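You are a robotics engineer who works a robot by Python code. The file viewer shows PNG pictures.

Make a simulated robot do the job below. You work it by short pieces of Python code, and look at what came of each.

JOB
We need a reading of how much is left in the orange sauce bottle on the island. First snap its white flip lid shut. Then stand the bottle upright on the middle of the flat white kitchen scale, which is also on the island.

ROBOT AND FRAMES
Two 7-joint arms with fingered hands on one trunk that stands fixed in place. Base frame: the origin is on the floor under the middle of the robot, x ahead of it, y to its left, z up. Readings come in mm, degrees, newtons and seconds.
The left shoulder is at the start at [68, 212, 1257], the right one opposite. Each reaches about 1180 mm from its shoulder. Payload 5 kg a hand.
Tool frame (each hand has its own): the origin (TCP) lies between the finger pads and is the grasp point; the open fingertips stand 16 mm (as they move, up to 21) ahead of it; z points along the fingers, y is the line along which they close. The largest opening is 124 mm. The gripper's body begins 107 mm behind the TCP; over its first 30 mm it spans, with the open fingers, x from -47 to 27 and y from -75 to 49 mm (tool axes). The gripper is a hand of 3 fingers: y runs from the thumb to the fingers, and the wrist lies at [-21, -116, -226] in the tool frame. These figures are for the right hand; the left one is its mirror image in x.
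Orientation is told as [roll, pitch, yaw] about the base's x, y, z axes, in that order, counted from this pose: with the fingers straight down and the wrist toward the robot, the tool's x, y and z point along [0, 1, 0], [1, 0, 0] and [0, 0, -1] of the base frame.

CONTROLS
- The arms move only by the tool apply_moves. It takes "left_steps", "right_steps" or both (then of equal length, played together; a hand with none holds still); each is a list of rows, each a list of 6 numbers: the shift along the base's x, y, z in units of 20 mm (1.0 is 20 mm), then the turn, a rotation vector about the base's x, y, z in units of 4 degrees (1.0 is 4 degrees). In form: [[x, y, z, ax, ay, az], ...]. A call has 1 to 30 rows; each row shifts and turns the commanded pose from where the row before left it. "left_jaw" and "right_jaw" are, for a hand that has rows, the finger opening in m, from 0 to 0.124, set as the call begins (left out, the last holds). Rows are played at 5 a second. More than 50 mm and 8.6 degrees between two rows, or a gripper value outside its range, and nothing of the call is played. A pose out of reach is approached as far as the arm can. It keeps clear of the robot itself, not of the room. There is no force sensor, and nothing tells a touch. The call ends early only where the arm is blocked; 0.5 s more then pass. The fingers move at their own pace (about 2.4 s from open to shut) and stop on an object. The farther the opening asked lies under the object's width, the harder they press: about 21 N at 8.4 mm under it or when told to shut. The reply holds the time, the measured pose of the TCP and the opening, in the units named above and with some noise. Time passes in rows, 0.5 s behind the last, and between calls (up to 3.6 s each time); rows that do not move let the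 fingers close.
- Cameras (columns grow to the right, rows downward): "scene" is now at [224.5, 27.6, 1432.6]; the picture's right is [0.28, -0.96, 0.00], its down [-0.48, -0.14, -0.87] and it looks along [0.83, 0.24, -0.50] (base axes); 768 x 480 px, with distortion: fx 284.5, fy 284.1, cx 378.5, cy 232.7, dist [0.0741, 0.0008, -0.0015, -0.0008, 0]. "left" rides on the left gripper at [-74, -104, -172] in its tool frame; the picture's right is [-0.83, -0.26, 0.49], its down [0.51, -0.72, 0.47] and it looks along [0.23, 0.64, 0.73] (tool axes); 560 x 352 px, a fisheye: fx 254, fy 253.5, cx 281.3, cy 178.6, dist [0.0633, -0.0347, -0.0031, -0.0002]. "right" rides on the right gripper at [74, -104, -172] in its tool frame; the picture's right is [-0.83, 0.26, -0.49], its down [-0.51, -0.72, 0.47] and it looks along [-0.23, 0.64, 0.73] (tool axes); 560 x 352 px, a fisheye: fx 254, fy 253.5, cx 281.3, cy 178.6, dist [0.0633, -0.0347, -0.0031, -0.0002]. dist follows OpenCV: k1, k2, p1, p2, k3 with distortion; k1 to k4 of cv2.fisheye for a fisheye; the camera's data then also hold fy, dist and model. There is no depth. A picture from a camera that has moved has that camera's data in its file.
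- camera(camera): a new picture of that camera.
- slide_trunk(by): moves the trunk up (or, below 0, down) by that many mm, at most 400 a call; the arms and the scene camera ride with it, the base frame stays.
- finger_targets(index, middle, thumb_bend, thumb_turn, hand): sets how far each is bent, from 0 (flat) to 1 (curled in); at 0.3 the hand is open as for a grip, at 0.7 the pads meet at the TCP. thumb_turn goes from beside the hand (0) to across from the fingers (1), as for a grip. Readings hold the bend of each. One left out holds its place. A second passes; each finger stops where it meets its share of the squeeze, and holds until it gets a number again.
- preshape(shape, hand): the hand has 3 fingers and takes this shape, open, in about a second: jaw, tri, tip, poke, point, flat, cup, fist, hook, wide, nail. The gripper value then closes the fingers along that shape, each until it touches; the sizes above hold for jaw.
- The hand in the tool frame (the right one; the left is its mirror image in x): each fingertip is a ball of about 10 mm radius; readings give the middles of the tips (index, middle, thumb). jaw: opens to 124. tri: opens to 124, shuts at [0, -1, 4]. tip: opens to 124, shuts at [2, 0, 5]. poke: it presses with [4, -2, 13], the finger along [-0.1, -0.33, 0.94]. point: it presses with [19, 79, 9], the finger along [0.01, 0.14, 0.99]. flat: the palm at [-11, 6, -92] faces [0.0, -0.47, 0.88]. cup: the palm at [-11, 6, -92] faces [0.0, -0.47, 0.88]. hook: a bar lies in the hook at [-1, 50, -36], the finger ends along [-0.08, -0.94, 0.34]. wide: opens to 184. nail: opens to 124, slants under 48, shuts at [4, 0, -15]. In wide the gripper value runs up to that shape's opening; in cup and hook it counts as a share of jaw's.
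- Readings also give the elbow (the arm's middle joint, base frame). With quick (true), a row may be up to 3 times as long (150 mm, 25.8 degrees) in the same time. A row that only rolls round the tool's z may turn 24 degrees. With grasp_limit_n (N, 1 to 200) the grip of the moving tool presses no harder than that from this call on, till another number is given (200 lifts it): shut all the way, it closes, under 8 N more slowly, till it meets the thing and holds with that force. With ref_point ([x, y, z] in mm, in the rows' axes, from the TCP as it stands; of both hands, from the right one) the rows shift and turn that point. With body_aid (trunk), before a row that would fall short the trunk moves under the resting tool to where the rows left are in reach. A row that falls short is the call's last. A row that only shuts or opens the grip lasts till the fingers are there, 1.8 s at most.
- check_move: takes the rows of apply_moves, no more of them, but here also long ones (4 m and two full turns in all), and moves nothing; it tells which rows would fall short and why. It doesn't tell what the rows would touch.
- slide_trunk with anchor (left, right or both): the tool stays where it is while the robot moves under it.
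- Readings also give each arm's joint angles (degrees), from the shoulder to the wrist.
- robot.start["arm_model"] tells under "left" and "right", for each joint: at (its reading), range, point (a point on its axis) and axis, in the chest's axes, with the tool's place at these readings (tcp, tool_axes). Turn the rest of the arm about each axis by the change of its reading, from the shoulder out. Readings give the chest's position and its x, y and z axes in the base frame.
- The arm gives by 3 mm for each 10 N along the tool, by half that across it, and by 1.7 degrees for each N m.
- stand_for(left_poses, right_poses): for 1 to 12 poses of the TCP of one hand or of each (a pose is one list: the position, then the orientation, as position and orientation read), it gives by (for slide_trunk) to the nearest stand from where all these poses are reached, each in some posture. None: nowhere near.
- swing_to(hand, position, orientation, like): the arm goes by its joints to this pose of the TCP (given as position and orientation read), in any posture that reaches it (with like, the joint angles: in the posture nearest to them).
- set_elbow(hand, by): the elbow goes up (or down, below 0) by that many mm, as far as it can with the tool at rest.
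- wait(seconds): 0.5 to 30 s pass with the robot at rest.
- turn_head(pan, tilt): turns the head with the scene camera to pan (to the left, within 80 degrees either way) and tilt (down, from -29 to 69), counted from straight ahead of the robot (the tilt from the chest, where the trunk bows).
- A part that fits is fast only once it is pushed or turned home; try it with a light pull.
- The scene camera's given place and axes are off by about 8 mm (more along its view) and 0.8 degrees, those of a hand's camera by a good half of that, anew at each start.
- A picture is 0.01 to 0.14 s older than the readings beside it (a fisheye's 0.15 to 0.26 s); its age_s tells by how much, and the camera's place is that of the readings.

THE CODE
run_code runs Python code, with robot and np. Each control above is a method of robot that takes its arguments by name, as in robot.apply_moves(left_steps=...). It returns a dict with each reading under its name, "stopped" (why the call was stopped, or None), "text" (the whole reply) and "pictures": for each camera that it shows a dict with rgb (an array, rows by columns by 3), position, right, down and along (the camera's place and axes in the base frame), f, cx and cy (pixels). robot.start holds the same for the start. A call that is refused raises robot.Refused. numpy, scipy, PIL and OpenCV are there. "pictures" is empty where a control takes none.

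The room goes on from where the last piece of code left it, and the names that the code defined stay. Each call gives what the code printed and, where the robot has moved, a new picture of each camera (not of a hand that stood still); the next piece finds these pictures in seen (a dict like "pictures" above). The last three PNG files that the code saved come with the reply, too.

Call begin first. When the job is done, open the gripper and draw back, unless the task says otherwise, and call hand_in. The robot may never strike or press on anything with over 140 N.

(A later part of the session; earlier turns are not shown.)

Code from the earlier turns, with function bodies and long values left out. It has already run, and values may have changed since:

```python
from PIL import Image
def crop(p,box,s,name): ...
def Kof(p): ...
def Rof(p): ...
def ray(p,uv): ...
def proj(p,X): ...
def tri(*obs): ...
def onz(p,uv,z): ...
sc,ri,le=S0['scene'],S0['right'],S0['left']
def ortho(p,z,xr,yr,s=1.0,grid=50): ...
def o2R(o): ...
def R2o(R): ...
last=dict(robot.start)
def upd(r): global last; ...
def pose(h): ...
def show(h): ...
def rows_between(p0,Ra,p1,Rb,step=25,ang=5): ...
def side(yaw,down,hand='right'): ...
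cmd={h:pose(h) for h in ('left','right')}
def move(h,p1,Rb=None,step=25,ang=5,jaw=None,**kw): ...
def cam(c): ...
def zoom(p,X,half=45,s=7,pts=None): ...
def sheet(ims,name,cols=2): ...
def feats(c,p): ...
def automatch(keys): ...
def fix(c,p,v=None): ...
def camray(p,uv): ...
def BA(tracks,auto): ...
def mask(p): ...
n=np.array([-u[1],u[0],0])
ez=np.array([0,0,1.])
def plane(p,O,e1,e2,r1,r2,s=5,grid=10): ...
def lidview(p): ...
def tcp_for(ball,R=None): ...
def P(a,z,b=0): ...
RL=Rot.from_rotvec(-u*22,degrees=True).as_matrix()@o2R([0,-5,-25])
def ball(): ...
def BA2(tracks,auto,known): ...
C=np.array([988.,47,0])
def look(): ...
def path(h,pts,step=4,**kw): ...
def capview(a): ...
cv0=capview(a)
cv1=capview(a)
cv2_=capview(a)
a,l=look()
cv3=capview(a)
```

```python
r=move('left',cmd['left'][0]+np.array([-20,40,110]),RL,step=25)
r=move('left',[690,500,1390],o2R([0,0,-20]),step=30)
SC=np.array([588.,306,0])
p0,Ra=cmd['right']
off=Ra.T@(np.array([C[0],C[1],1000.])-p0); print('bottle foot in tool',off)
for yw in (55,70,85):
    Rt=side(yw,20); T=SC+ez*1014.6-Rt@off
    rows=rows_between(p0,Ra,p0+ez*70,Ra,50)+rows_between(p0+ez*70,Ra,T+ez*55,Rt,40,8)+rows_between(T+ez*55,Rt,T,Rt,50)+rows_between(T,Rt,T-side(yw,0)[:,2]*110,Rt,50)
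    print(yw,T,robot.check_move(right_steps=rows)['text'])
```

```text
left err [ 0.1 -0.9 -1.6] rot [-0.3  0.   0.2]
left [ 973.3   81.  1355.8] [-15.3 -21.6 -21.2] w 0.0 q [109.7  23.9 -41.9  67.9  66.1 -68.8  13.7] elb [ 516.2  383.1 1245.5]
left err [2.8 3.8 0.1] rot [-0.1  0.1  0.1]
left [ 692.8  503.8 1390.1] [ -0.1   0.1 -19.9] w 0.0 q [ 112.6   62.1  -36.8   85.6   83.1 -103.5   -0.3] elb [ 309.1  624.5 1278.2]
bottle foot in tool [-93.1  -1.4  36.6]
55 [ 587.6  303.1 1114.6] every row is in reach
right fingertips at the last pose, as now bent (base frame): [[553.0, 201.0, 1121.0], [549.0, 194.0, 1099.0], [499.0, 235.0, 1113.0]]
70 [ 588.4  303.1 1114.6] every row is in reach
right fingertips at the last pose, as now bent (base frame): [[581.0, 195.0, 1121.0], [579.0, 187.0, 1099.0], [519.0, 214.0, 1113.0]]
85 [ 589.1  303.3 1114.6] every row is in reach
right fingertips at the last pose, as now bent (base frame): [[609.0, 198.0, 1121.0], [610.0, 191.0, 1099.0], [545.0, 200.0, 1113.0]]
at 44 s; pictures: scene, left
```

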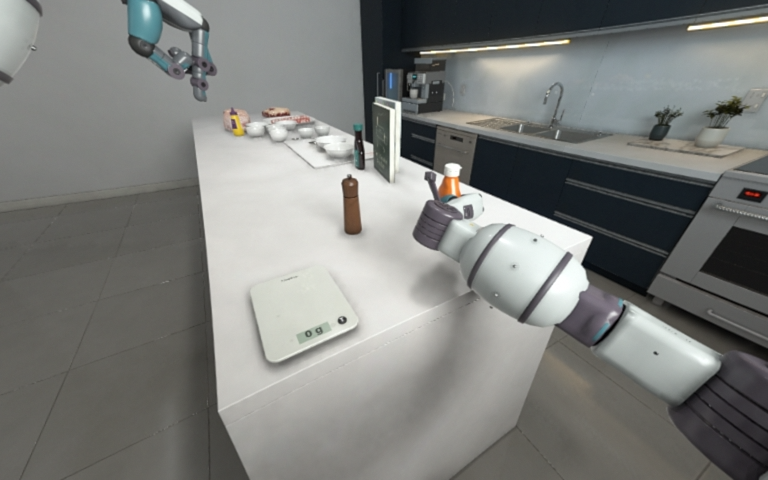

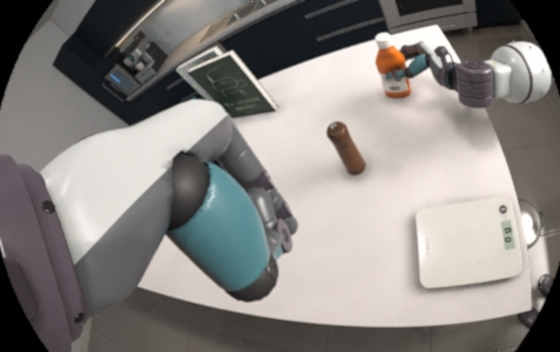

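```python
lS=fix('left',cam('left'))
sheet([ortho(lS,1014.6,(440,760),(140,460),2,50)],'b.png',1)
r=upd(robot.apply_moves(right_steps=[[0]*6]*5,right_jaw=0.0,grasp_limit_n=16)); print(r['right_width'],r['right_fingertips'])
h0=cam('right')
r=move('right',cmd['right'][0]+ez*20,step=5)
r=move('right',cmd['right'][0]+ez*45,step=12)
h1=cam('right'); print(last['right_fingertips'])
sheet([np.array(Image.fromarray(h['rgb']).crop((160,120,400,340)).resize((720,660),Image.BICUBIC)) for h in (h0,h1)],'a.png')
```

```text
41.9 [[9.3, 29.6, 5.4], [-14.9, 30.6, 4.7], [0.0, -34.1, 4.3]]
right err [-0.4 -2.5 -0.9] rot [-0.   0.1 -0.1]
right [ 985.8   42.2 1119.1] [ 69.9   0.  -65.1] w 42.3 q [ 93.   16.1 -68.3  84.7  -4.3 -80.2 151.8] elb [ 507.  -311.7 1096.9]
right err [0.2 0.9 0.4] rot [-0.   0.1 -0. ]
right [ 986.4   45.6 1165.4] [ 69.9   0.  -65. ] w 42.1 q [ 95.7  15.7 -66.4  85.5  -1.9 -82.1 148.8] elb [ 515.4 -309.7 1116.1]
[[9.3, 29.6, 5.4], [-16.2, 31.0, 4.7], [-0.3, -34.1, 4.6]]
at 49 s; pictures: scene, right, b.png, a.png
```

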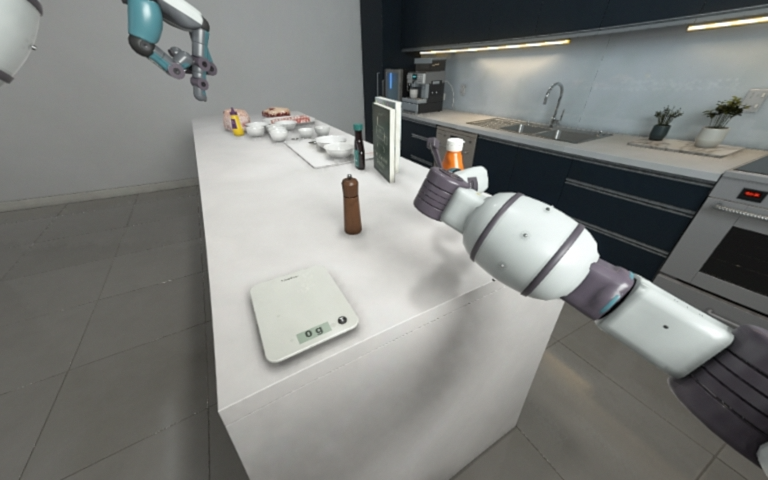

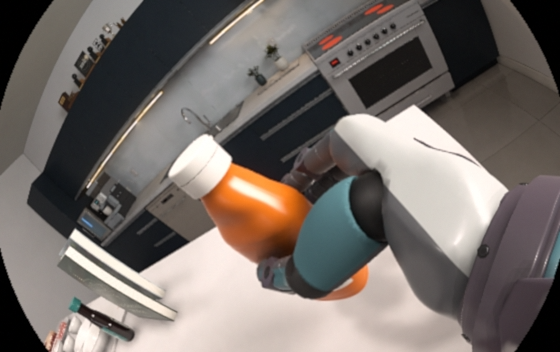

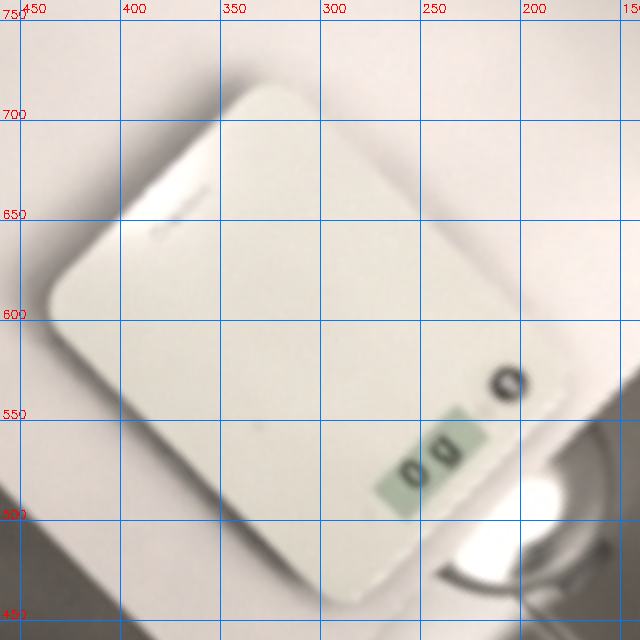

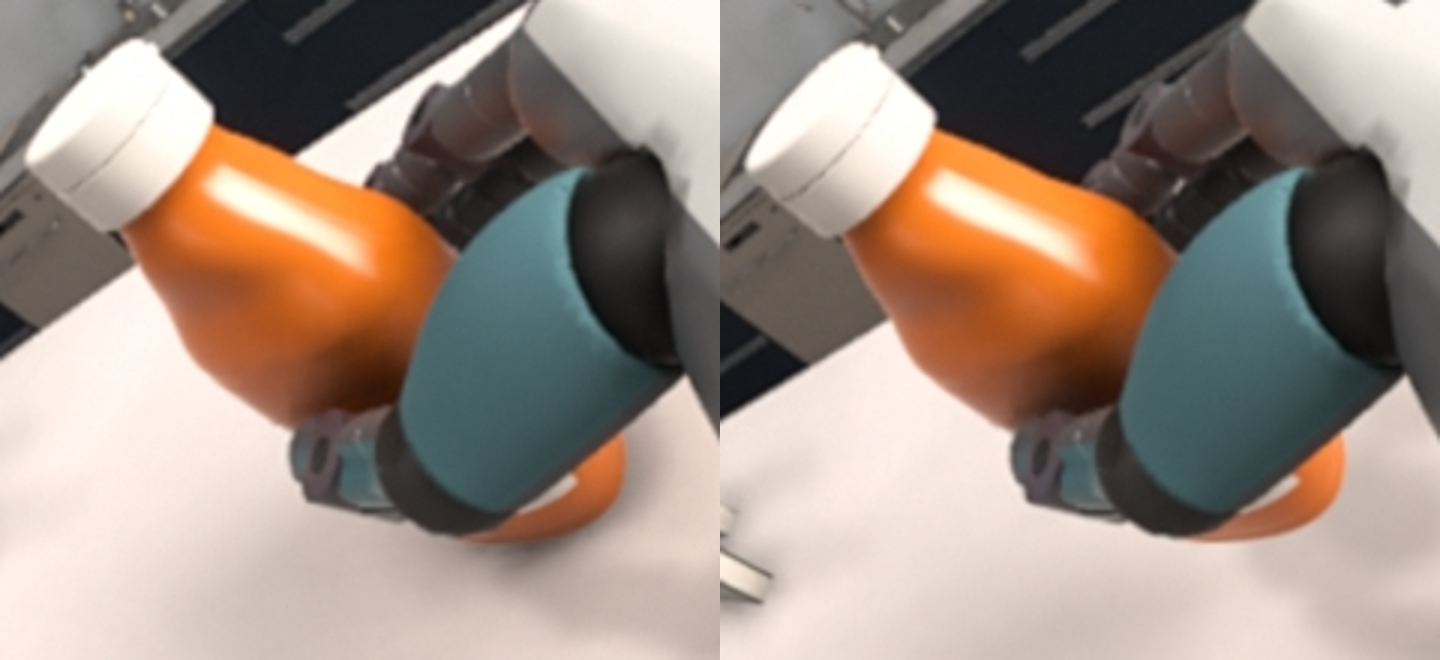

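```python
Rt=side(70,20); T=SC+ez*1014.6-Rt@off
p0,Ra=cmd['right']; mid=(p0+T)/2; mid[2]=1175
r=move('right',mid,side(47.5,20),step=18,ang=3)
r=move('right',T+ez*45,Rt,step=18,ang=3)
h2=cam('right'); lS=fix('left',cam('left'))
sheet([np.array(Image.fromarray(h['rgb']).crop((160,120,400,340)).resize((720,660),Image.BICUBIC)) for h in (h1,h2)],'a.png')
```

```text
right err [-2.1  0.3 -2.1] rot [-0.2 -0.1 -0.1]
right [ 785.2  174.2 1172.9] [ 69.9  -0.2 -42.6] w 42.0 q [ 92.1  17.9 -69.4 112.5   2.4 -85.4 145.5] elb [ 500.4 -329.7 1090.5]
right err [-0.3 -1.2  0.4] rot [-0.1  0.  -0.1]
right [ 588.1  301.9 1160. ] [ 69.9   0.  -20.1] w 42.0 q [ 89.9  11.1 -75.6 125.6   3.6 -84.  143.5] elb [ 502.4 -270.5 1069.6]
at 55 s; pictures: scene, right, a.png
```

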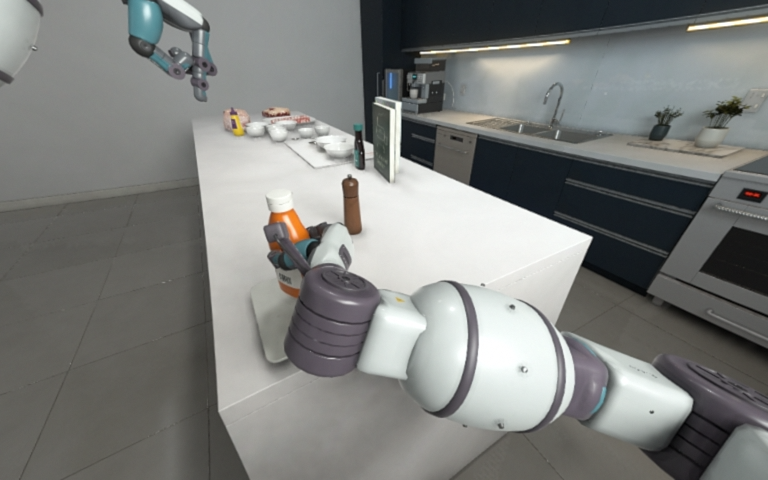

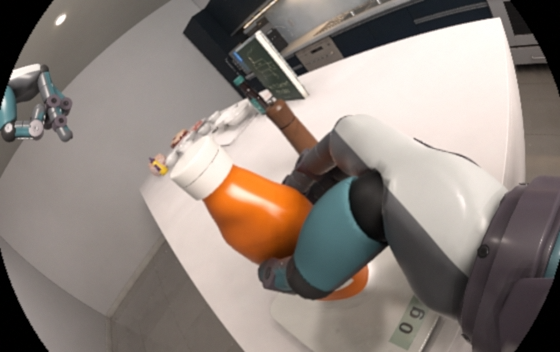

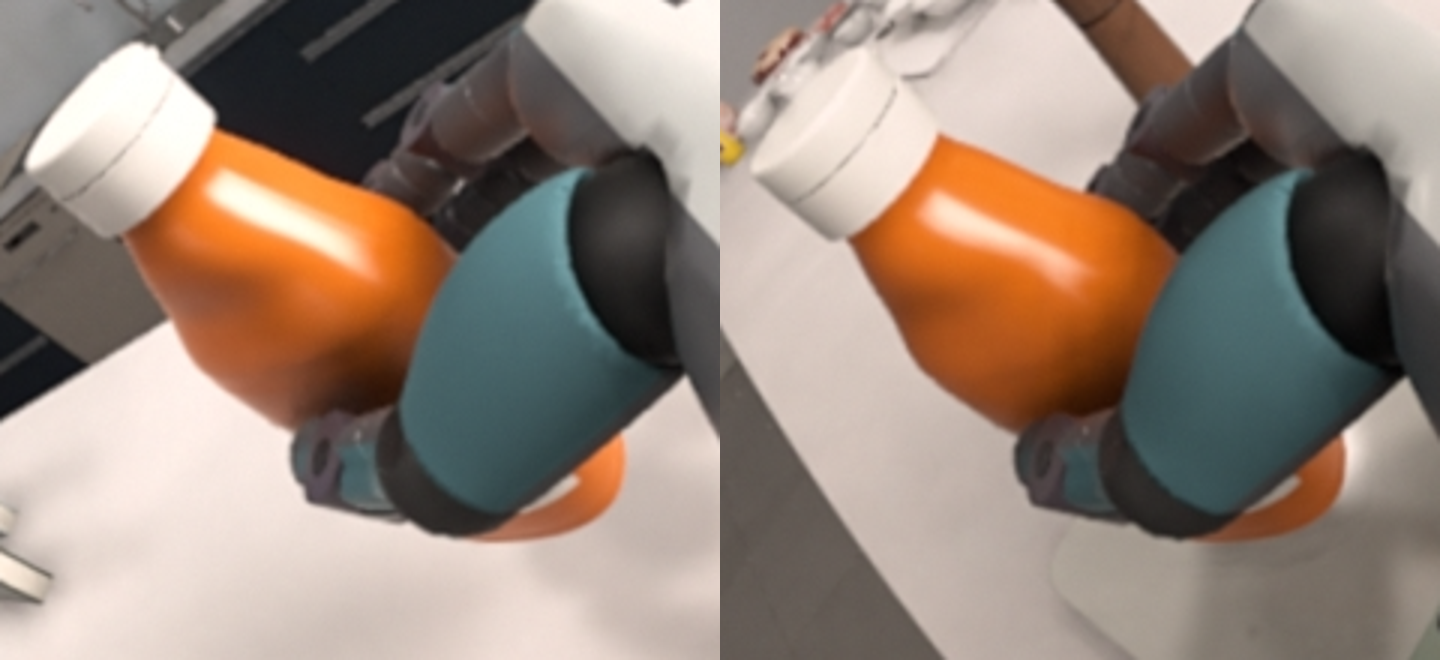

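```python
def disp(p): return ortho(p,1014.6,(485,585),(190,290),4,0)
r=move('right',T+ez*8,Rt,step=8)
ims=[]
for dz in (8,4,2):
    r=move('right',T+ez*dz,Rt,step=2)
    ims+= [disp(fix('right',cam('right')))]
lS=fix('left',cam('left'))
sheet(ims,'a.png',3)
sheet([zoom(lS,SC+ez*1060,70,6,[SC+ez*1014.6,SC+ez*1218])],'b.png',1)
```

```text
right err [ 0.2 -2.1 -1.4] rot [-0.1  0.  -0.1]
right [ 588.6  301.  1121.2] [ 69.9   0.  -20.1] w 41.5 q [ 87.6  12.3 -78.4 124.9  -0.2 -81.7 145. ] elb [ 490.2 -278.6 1046.6]
right err [-0.1 -2.  -1.1] rot [-0.1  0.  -0.1]
right [ 588.3  301.1 1121.5] [ 69.9   0.  -20.1] w 41.5 q [ 87.6  12.3 -78.4 124.9  -0.2 -81.7 145. ] elb [ 491.9 -280.4 1046.8]
right err [ 0.2 -1.   0.2] rot [-0.1  0.   0.1]
right [ 588.6  302.1 1118.8] [ 69.9   0.  -19.9] w 41.5 q [ 87.3  12.2 -78.5 124.7  -0.5 -81.5 145. ] elb [ 486.  -277.4 1043.4]
right err [-0.8 -1.2  1. ] rot [-0.1  0.   0.1]
right [ 587.6  301.9 1117.6] [ 69.9   0.  -19.9] w 41.5 q [ 87.1  12.4 -78.6 124.8  -0.7 -81.3 145. ] elb [ 489.2 -281.3 1041.8]
origin 404 165 s 6
at 58 s; pictures: scene, right, a.png, b.png
```

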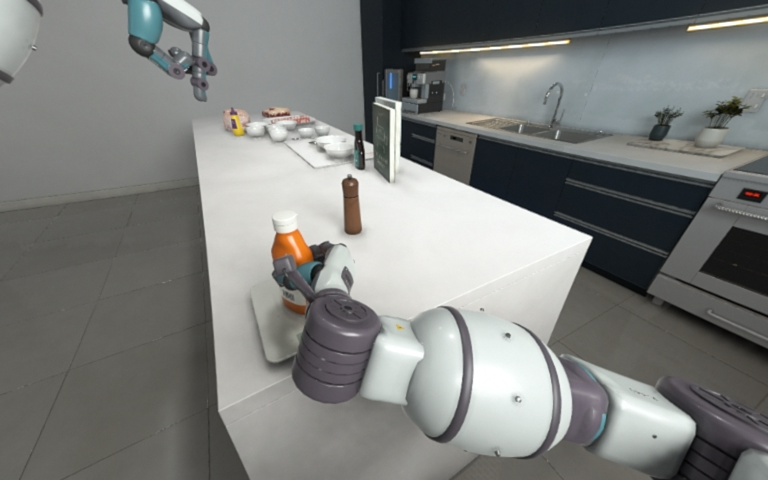

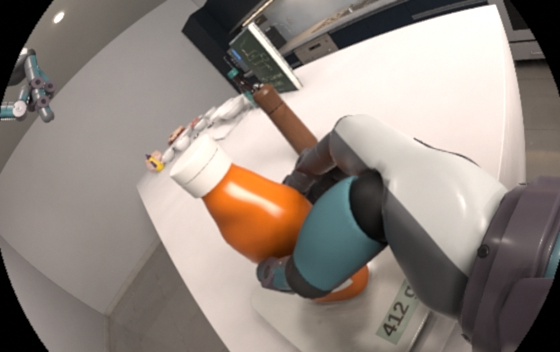

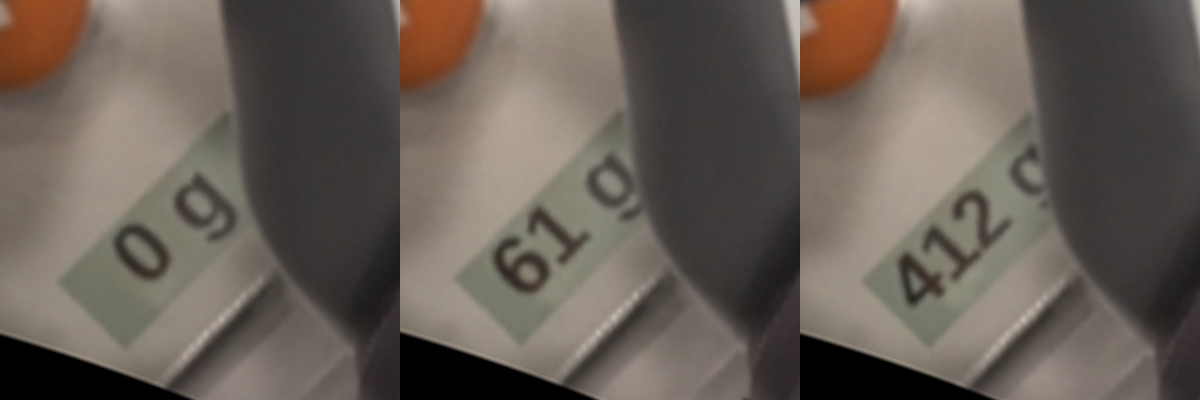

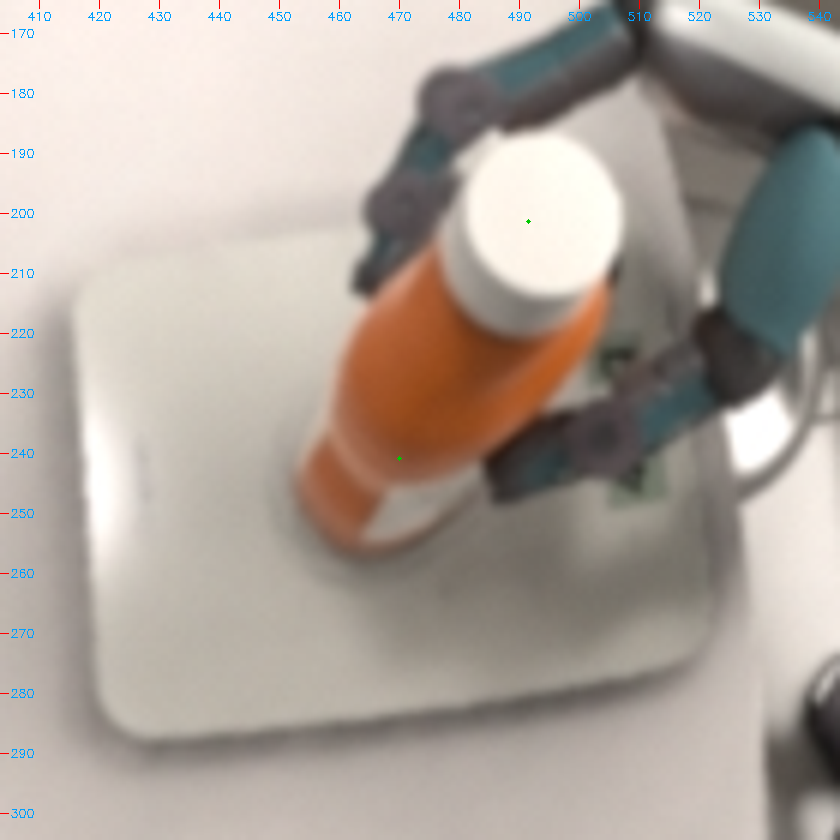

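```python
r=move('right',T+ez*1,Rt,step=1)
d0=disp(fix('right',cam('right')))
r=upd(robot.apply_moves(right_steps=[[0]*6]*4,right_jaw=0.06))
r=upd(robot.apply_moves(right_steps=[[0]*6]*7,right_jaw=0.12)); print(r['right_width'],r['right_fingertips'])
d1=disp(fix('right',cam('right'))); lS=fix('left',cam('left'))
sheet([d0,d1],'a.png')
sheet([zoom(lS,SC+ez*1060,70,6,[SC+ez*1014.6,SC+ez*1218])],'b.png',1)
```

```text
right err [-0.8 -1.1  1.5] rot [-0.  -0.1  0.1]
right [ 587.6  302.  1117.1] [ 70.   -0.1 -19.9] w 42.0 q [ 87.1  12.4 -78.6 124.7  -0.8 -81.2 145. ] elb [ 487.8 -278.5 1042.8]
118.1 [[9.2, 68.8, 4.6], [-16.0, 69.6, 5.0], [-0.1, -70.8, 2.9]]
origin 404 165 s 6
at 64 s; pictures: scene, right, a.png, b.png
```

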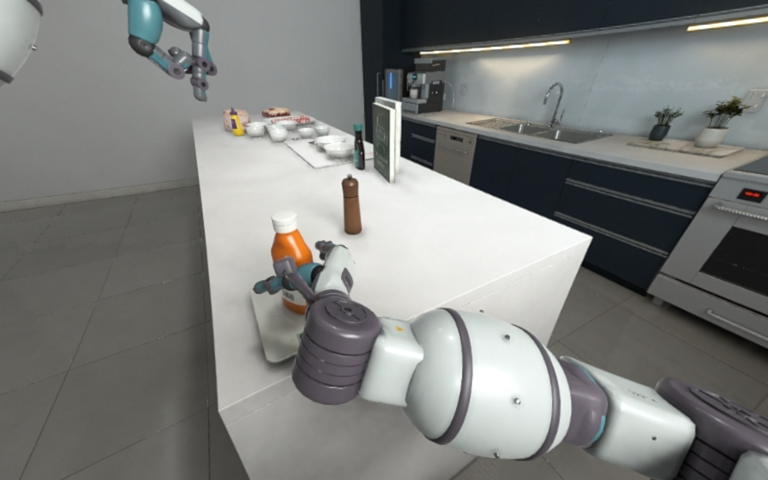

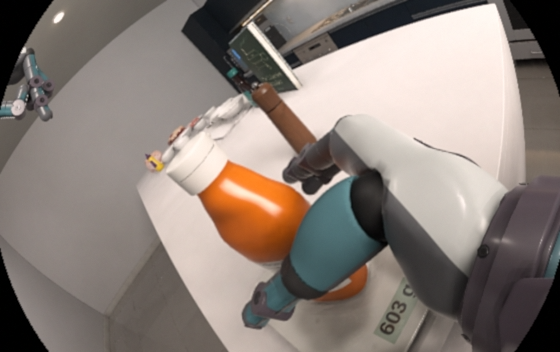

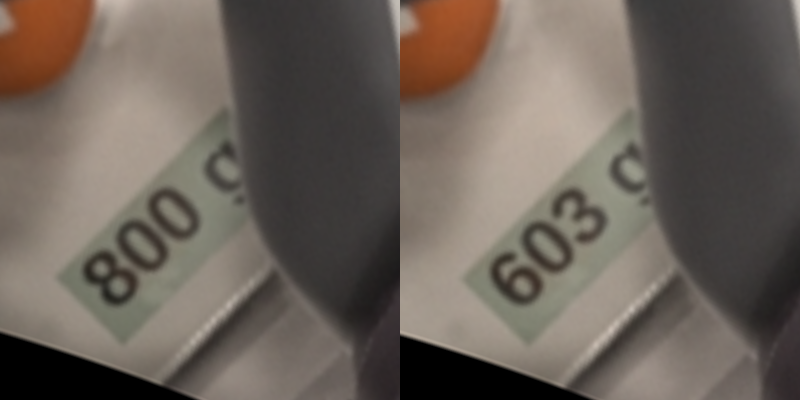

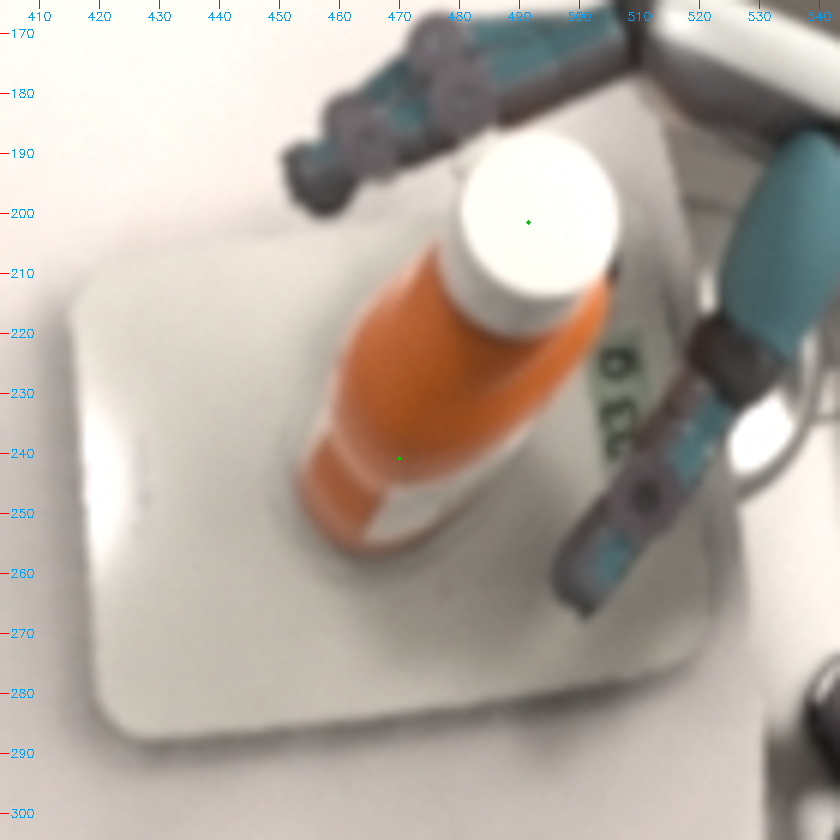

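```python
zh=side(70,0)[:,2]
r=move('right',cmd['right'][0]-zh*120+ez*35,Rt,step=12)
hA=fix('right',cam('right'))
r=move('right',[640,-60,1290],side(55,25),step=25)
upd(robot.wait(seconds=2))
lS=fix('left',cam('left')); sF=fix('scene',cam('scene')); hB=fix('right',cam('right'))
sheet([zoom(sF,SC+ez*1090,85,5,[SC+ez*1014.6,SC+ez*1218]),zoom(lS,SC+ez*1060,85,5,[SC+ez*1014.6,SC+ez*1218])],'a.png')
sheet([zoom(hA,SC+ez*1205,35,10),zoom(sF,SC+ez*1205,35,10)],'b.png')
d=np.abs(sF['rgb'].astype(int)-sc['rgb']).sum(2); Image.fromarray(np.clip(d*2,0,255).astype(np.uint8)).save('c.png')
```

```text
right err [-0.1 -1.2 -1.6] rot [-0.  0.  0.]
right [ 547.2  189.1 1149. ] [ 70.   0. -20.] w 118.1 q [ 87.3  25.  -74.7 140.3   4.4 -84.6 144.4] elb [ 466.8 -381.8 1059. ]
right err [-52.5 143.6 -81.7] rot [ 3.  -1.1  8.7]
right [ 587.5   83.6 1208.3] [ 68.1   0.6 -26.3] w 118.1 q [ 92.3  36.6 -64.8 143.8  18.4 -85.6 143. ] elb [ 443.6 -473.3 1116.3]
origin 210 189 s 5
origin 389 150 s 5
origin 132 184 s 10
origin 249 186 s 10
at 70 s; pictures: scene, right, a.png, b.png, c.png
```

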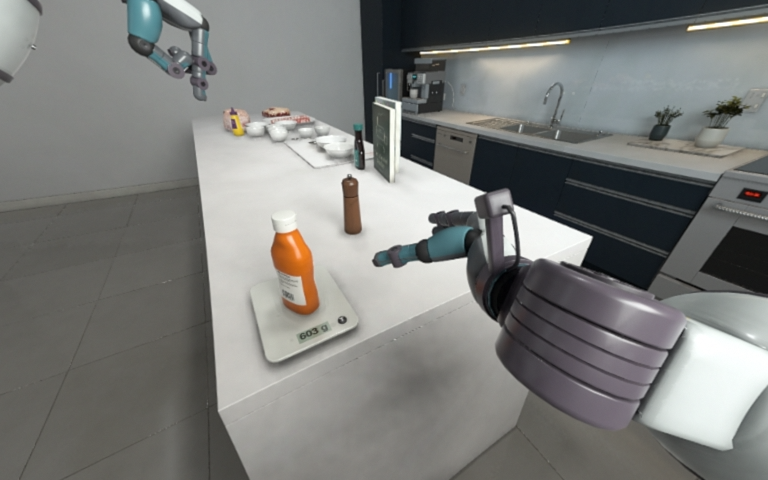

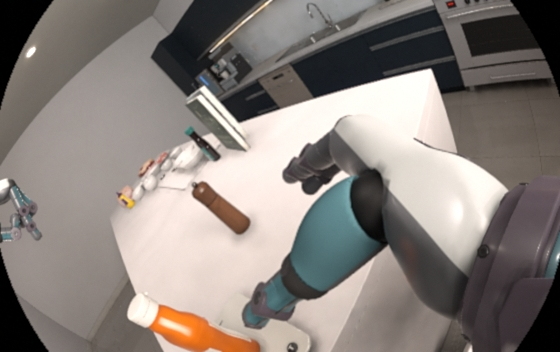

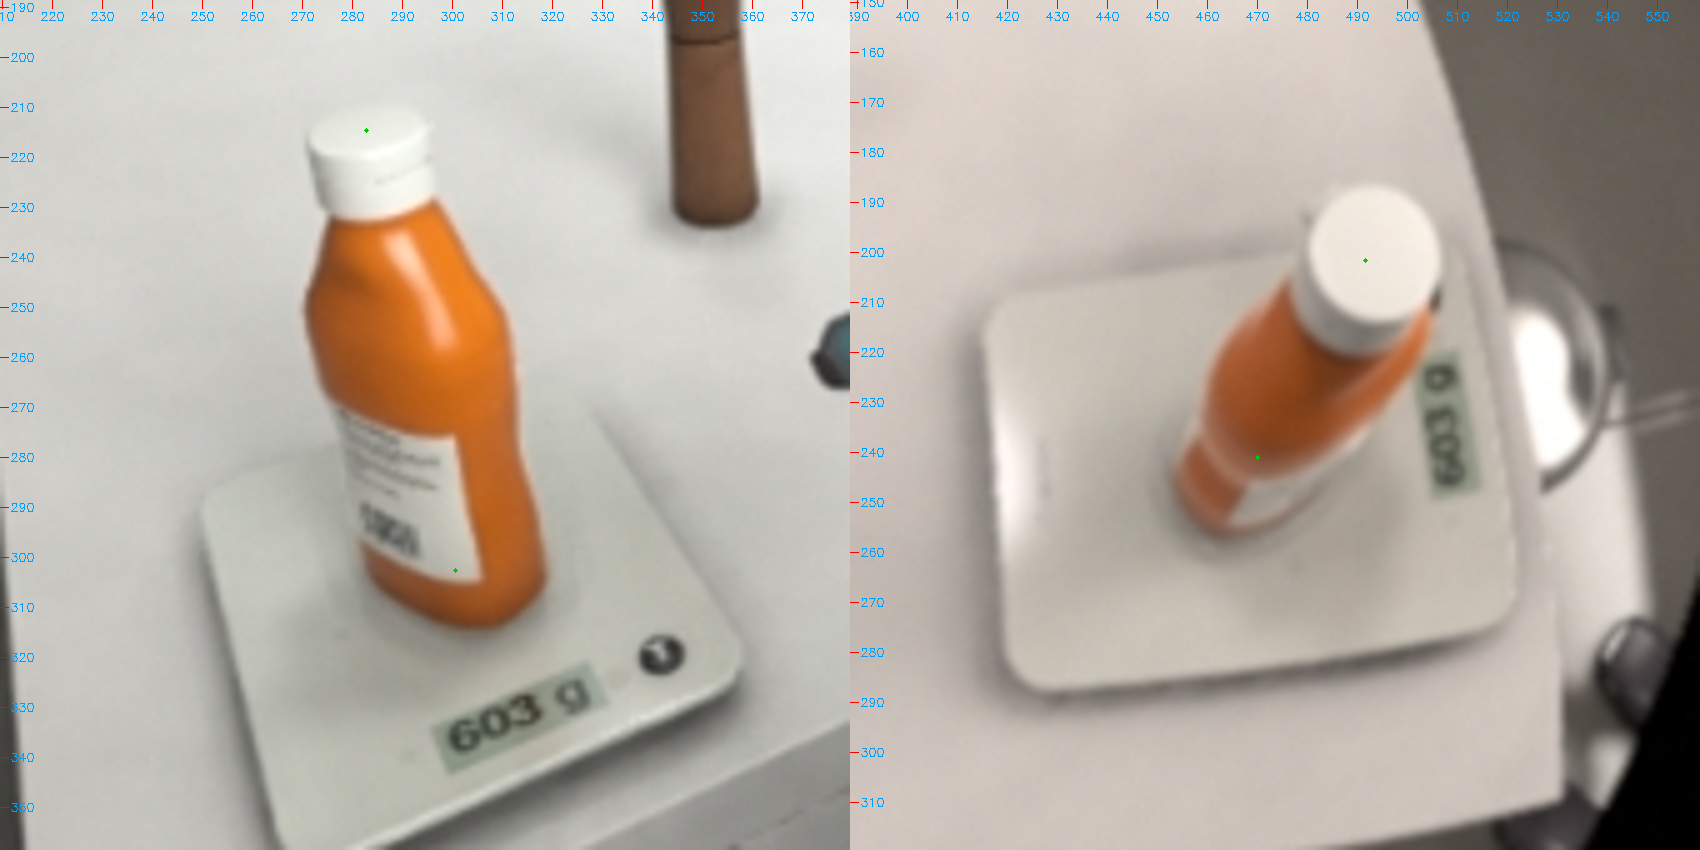

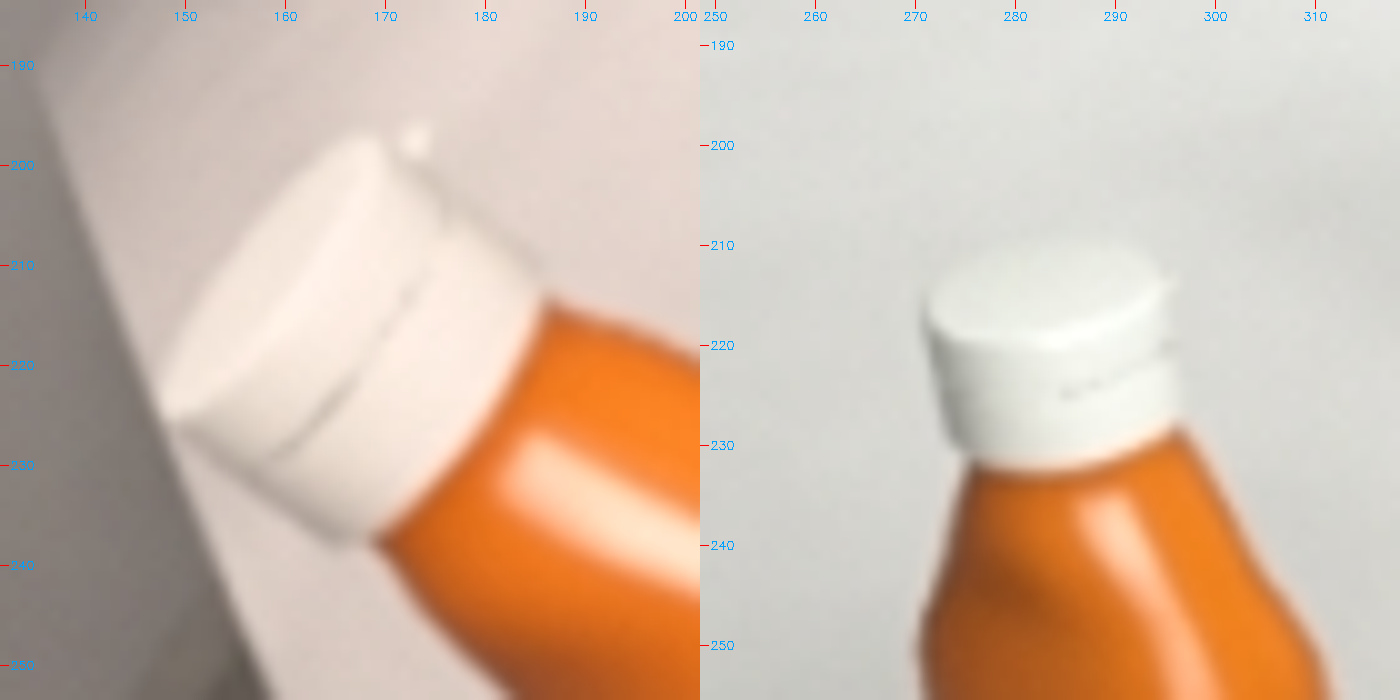

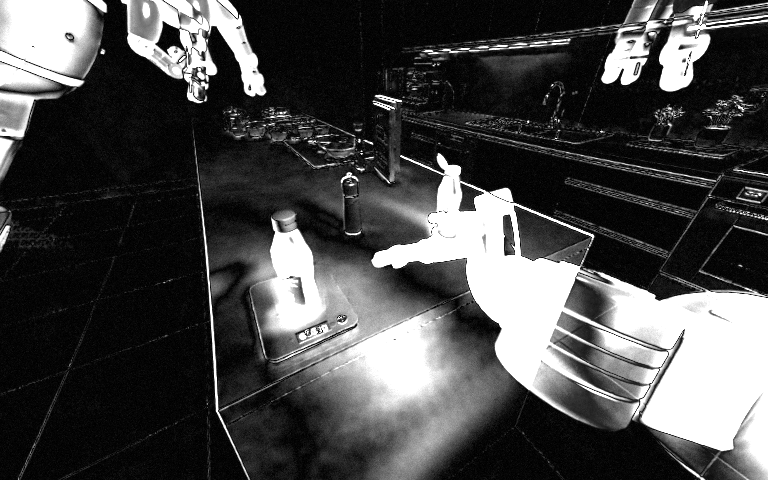

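```python
cmd['right']=pose('right')
p0,Ra=cmd['right']; tgt=np.array([780,-60,1260.]); Rb=side(40,22)
ck=robot.check_move(right_steps=rows_between(p0,Ra,tgt,Rb)); print(ck['text'])
if 'every row is in reach' in ck['text']: r=move('right',tgt,Rb)
r=upd(robot.preshape(shape='jaw',hand='left')); upd(robot.wait(seconds=2)); show('left')
sF=fix('scene',cam('scene')); lS=fix('left',cam('left'))
print('lid top centre',tri((sF,(283,214.8)),(lS,(493.5,200))))
sheet([zoom(sF,SC+ez*1090,85,5)],'a.png',1)
```

```text
every row is in reach
right fingertips at the last pose, as now bent (base frame): [[831.0, -109.0, 1268.0], [824.0, -116.0, 1245.0], [737.0, -5.0, 1260.0]]
right err [ 1.4 -2.8  1.8] rot [-0.2 -0.2 -0.2]
right [ 781.4  -62.8 1261.8] [ 68.   -0.3 -50.2] w 118.1 q [ 96.6  41.8 -59.5 125.2  18.8 -86.6 141.5] elb [ 430.4 -506.3 1158.1]
left [ 691.9  504.  1390. ] [ -0.1   0.1 -20. ] w 118.0 q [ 112.3   62.1  -36.8   85.7   83.  -103.4   -0.3] elb [ 308.6  622.9 1280.2]
lid top centre (array([ 586.2,  304.4, 1221. ]), array([0.7, 0.7]))
origin 210 189 s 5
at 76 s; pictures: scene, right, left, a.png
```

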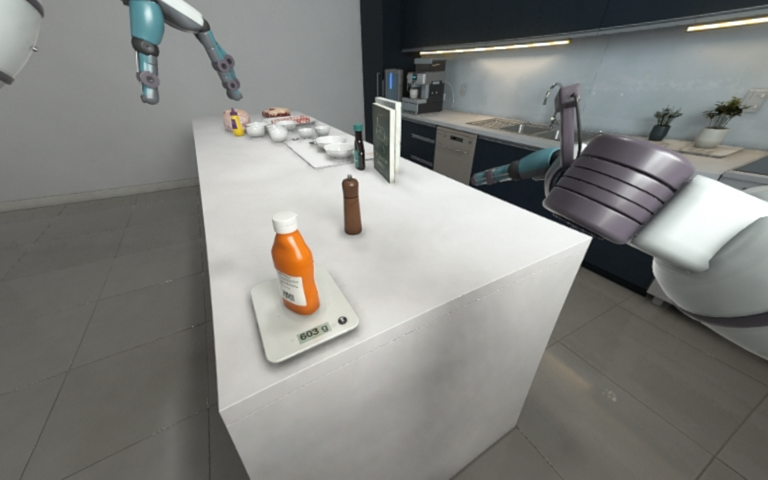

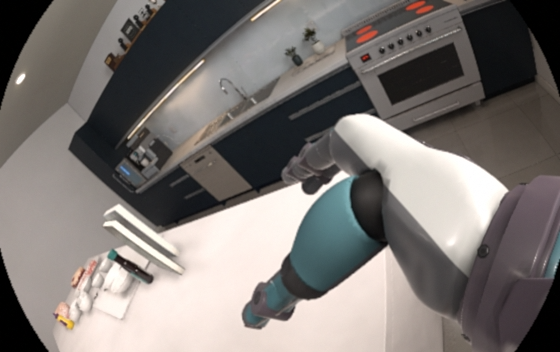

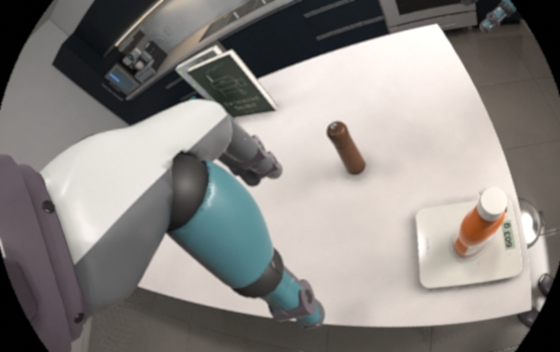

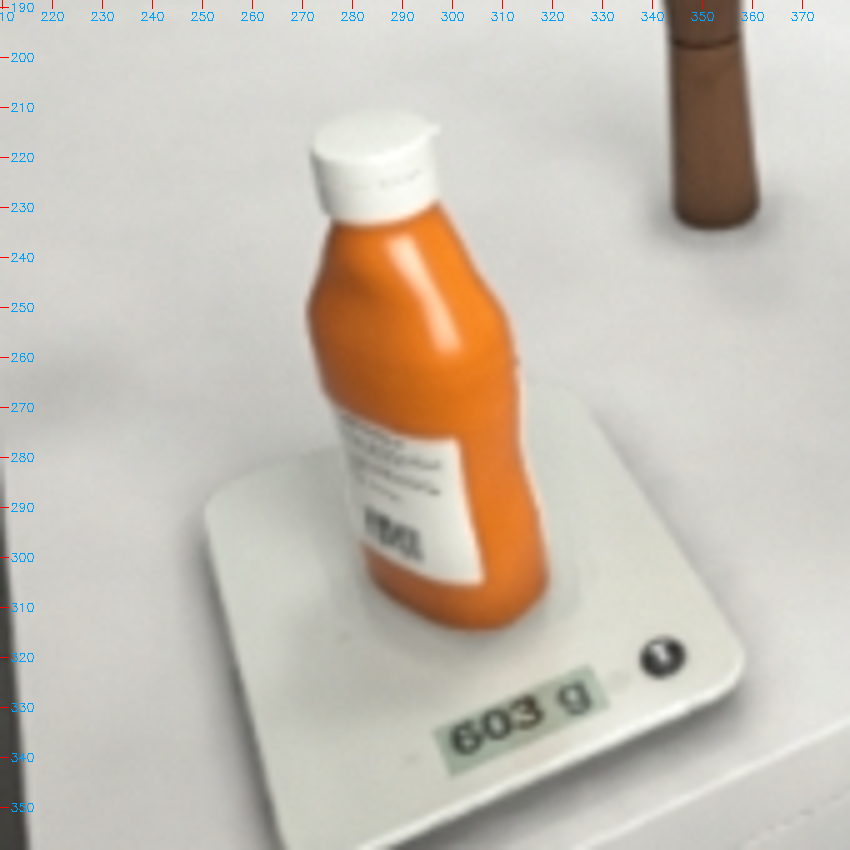

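Request:
hand_in()

```text
Handed in.
```

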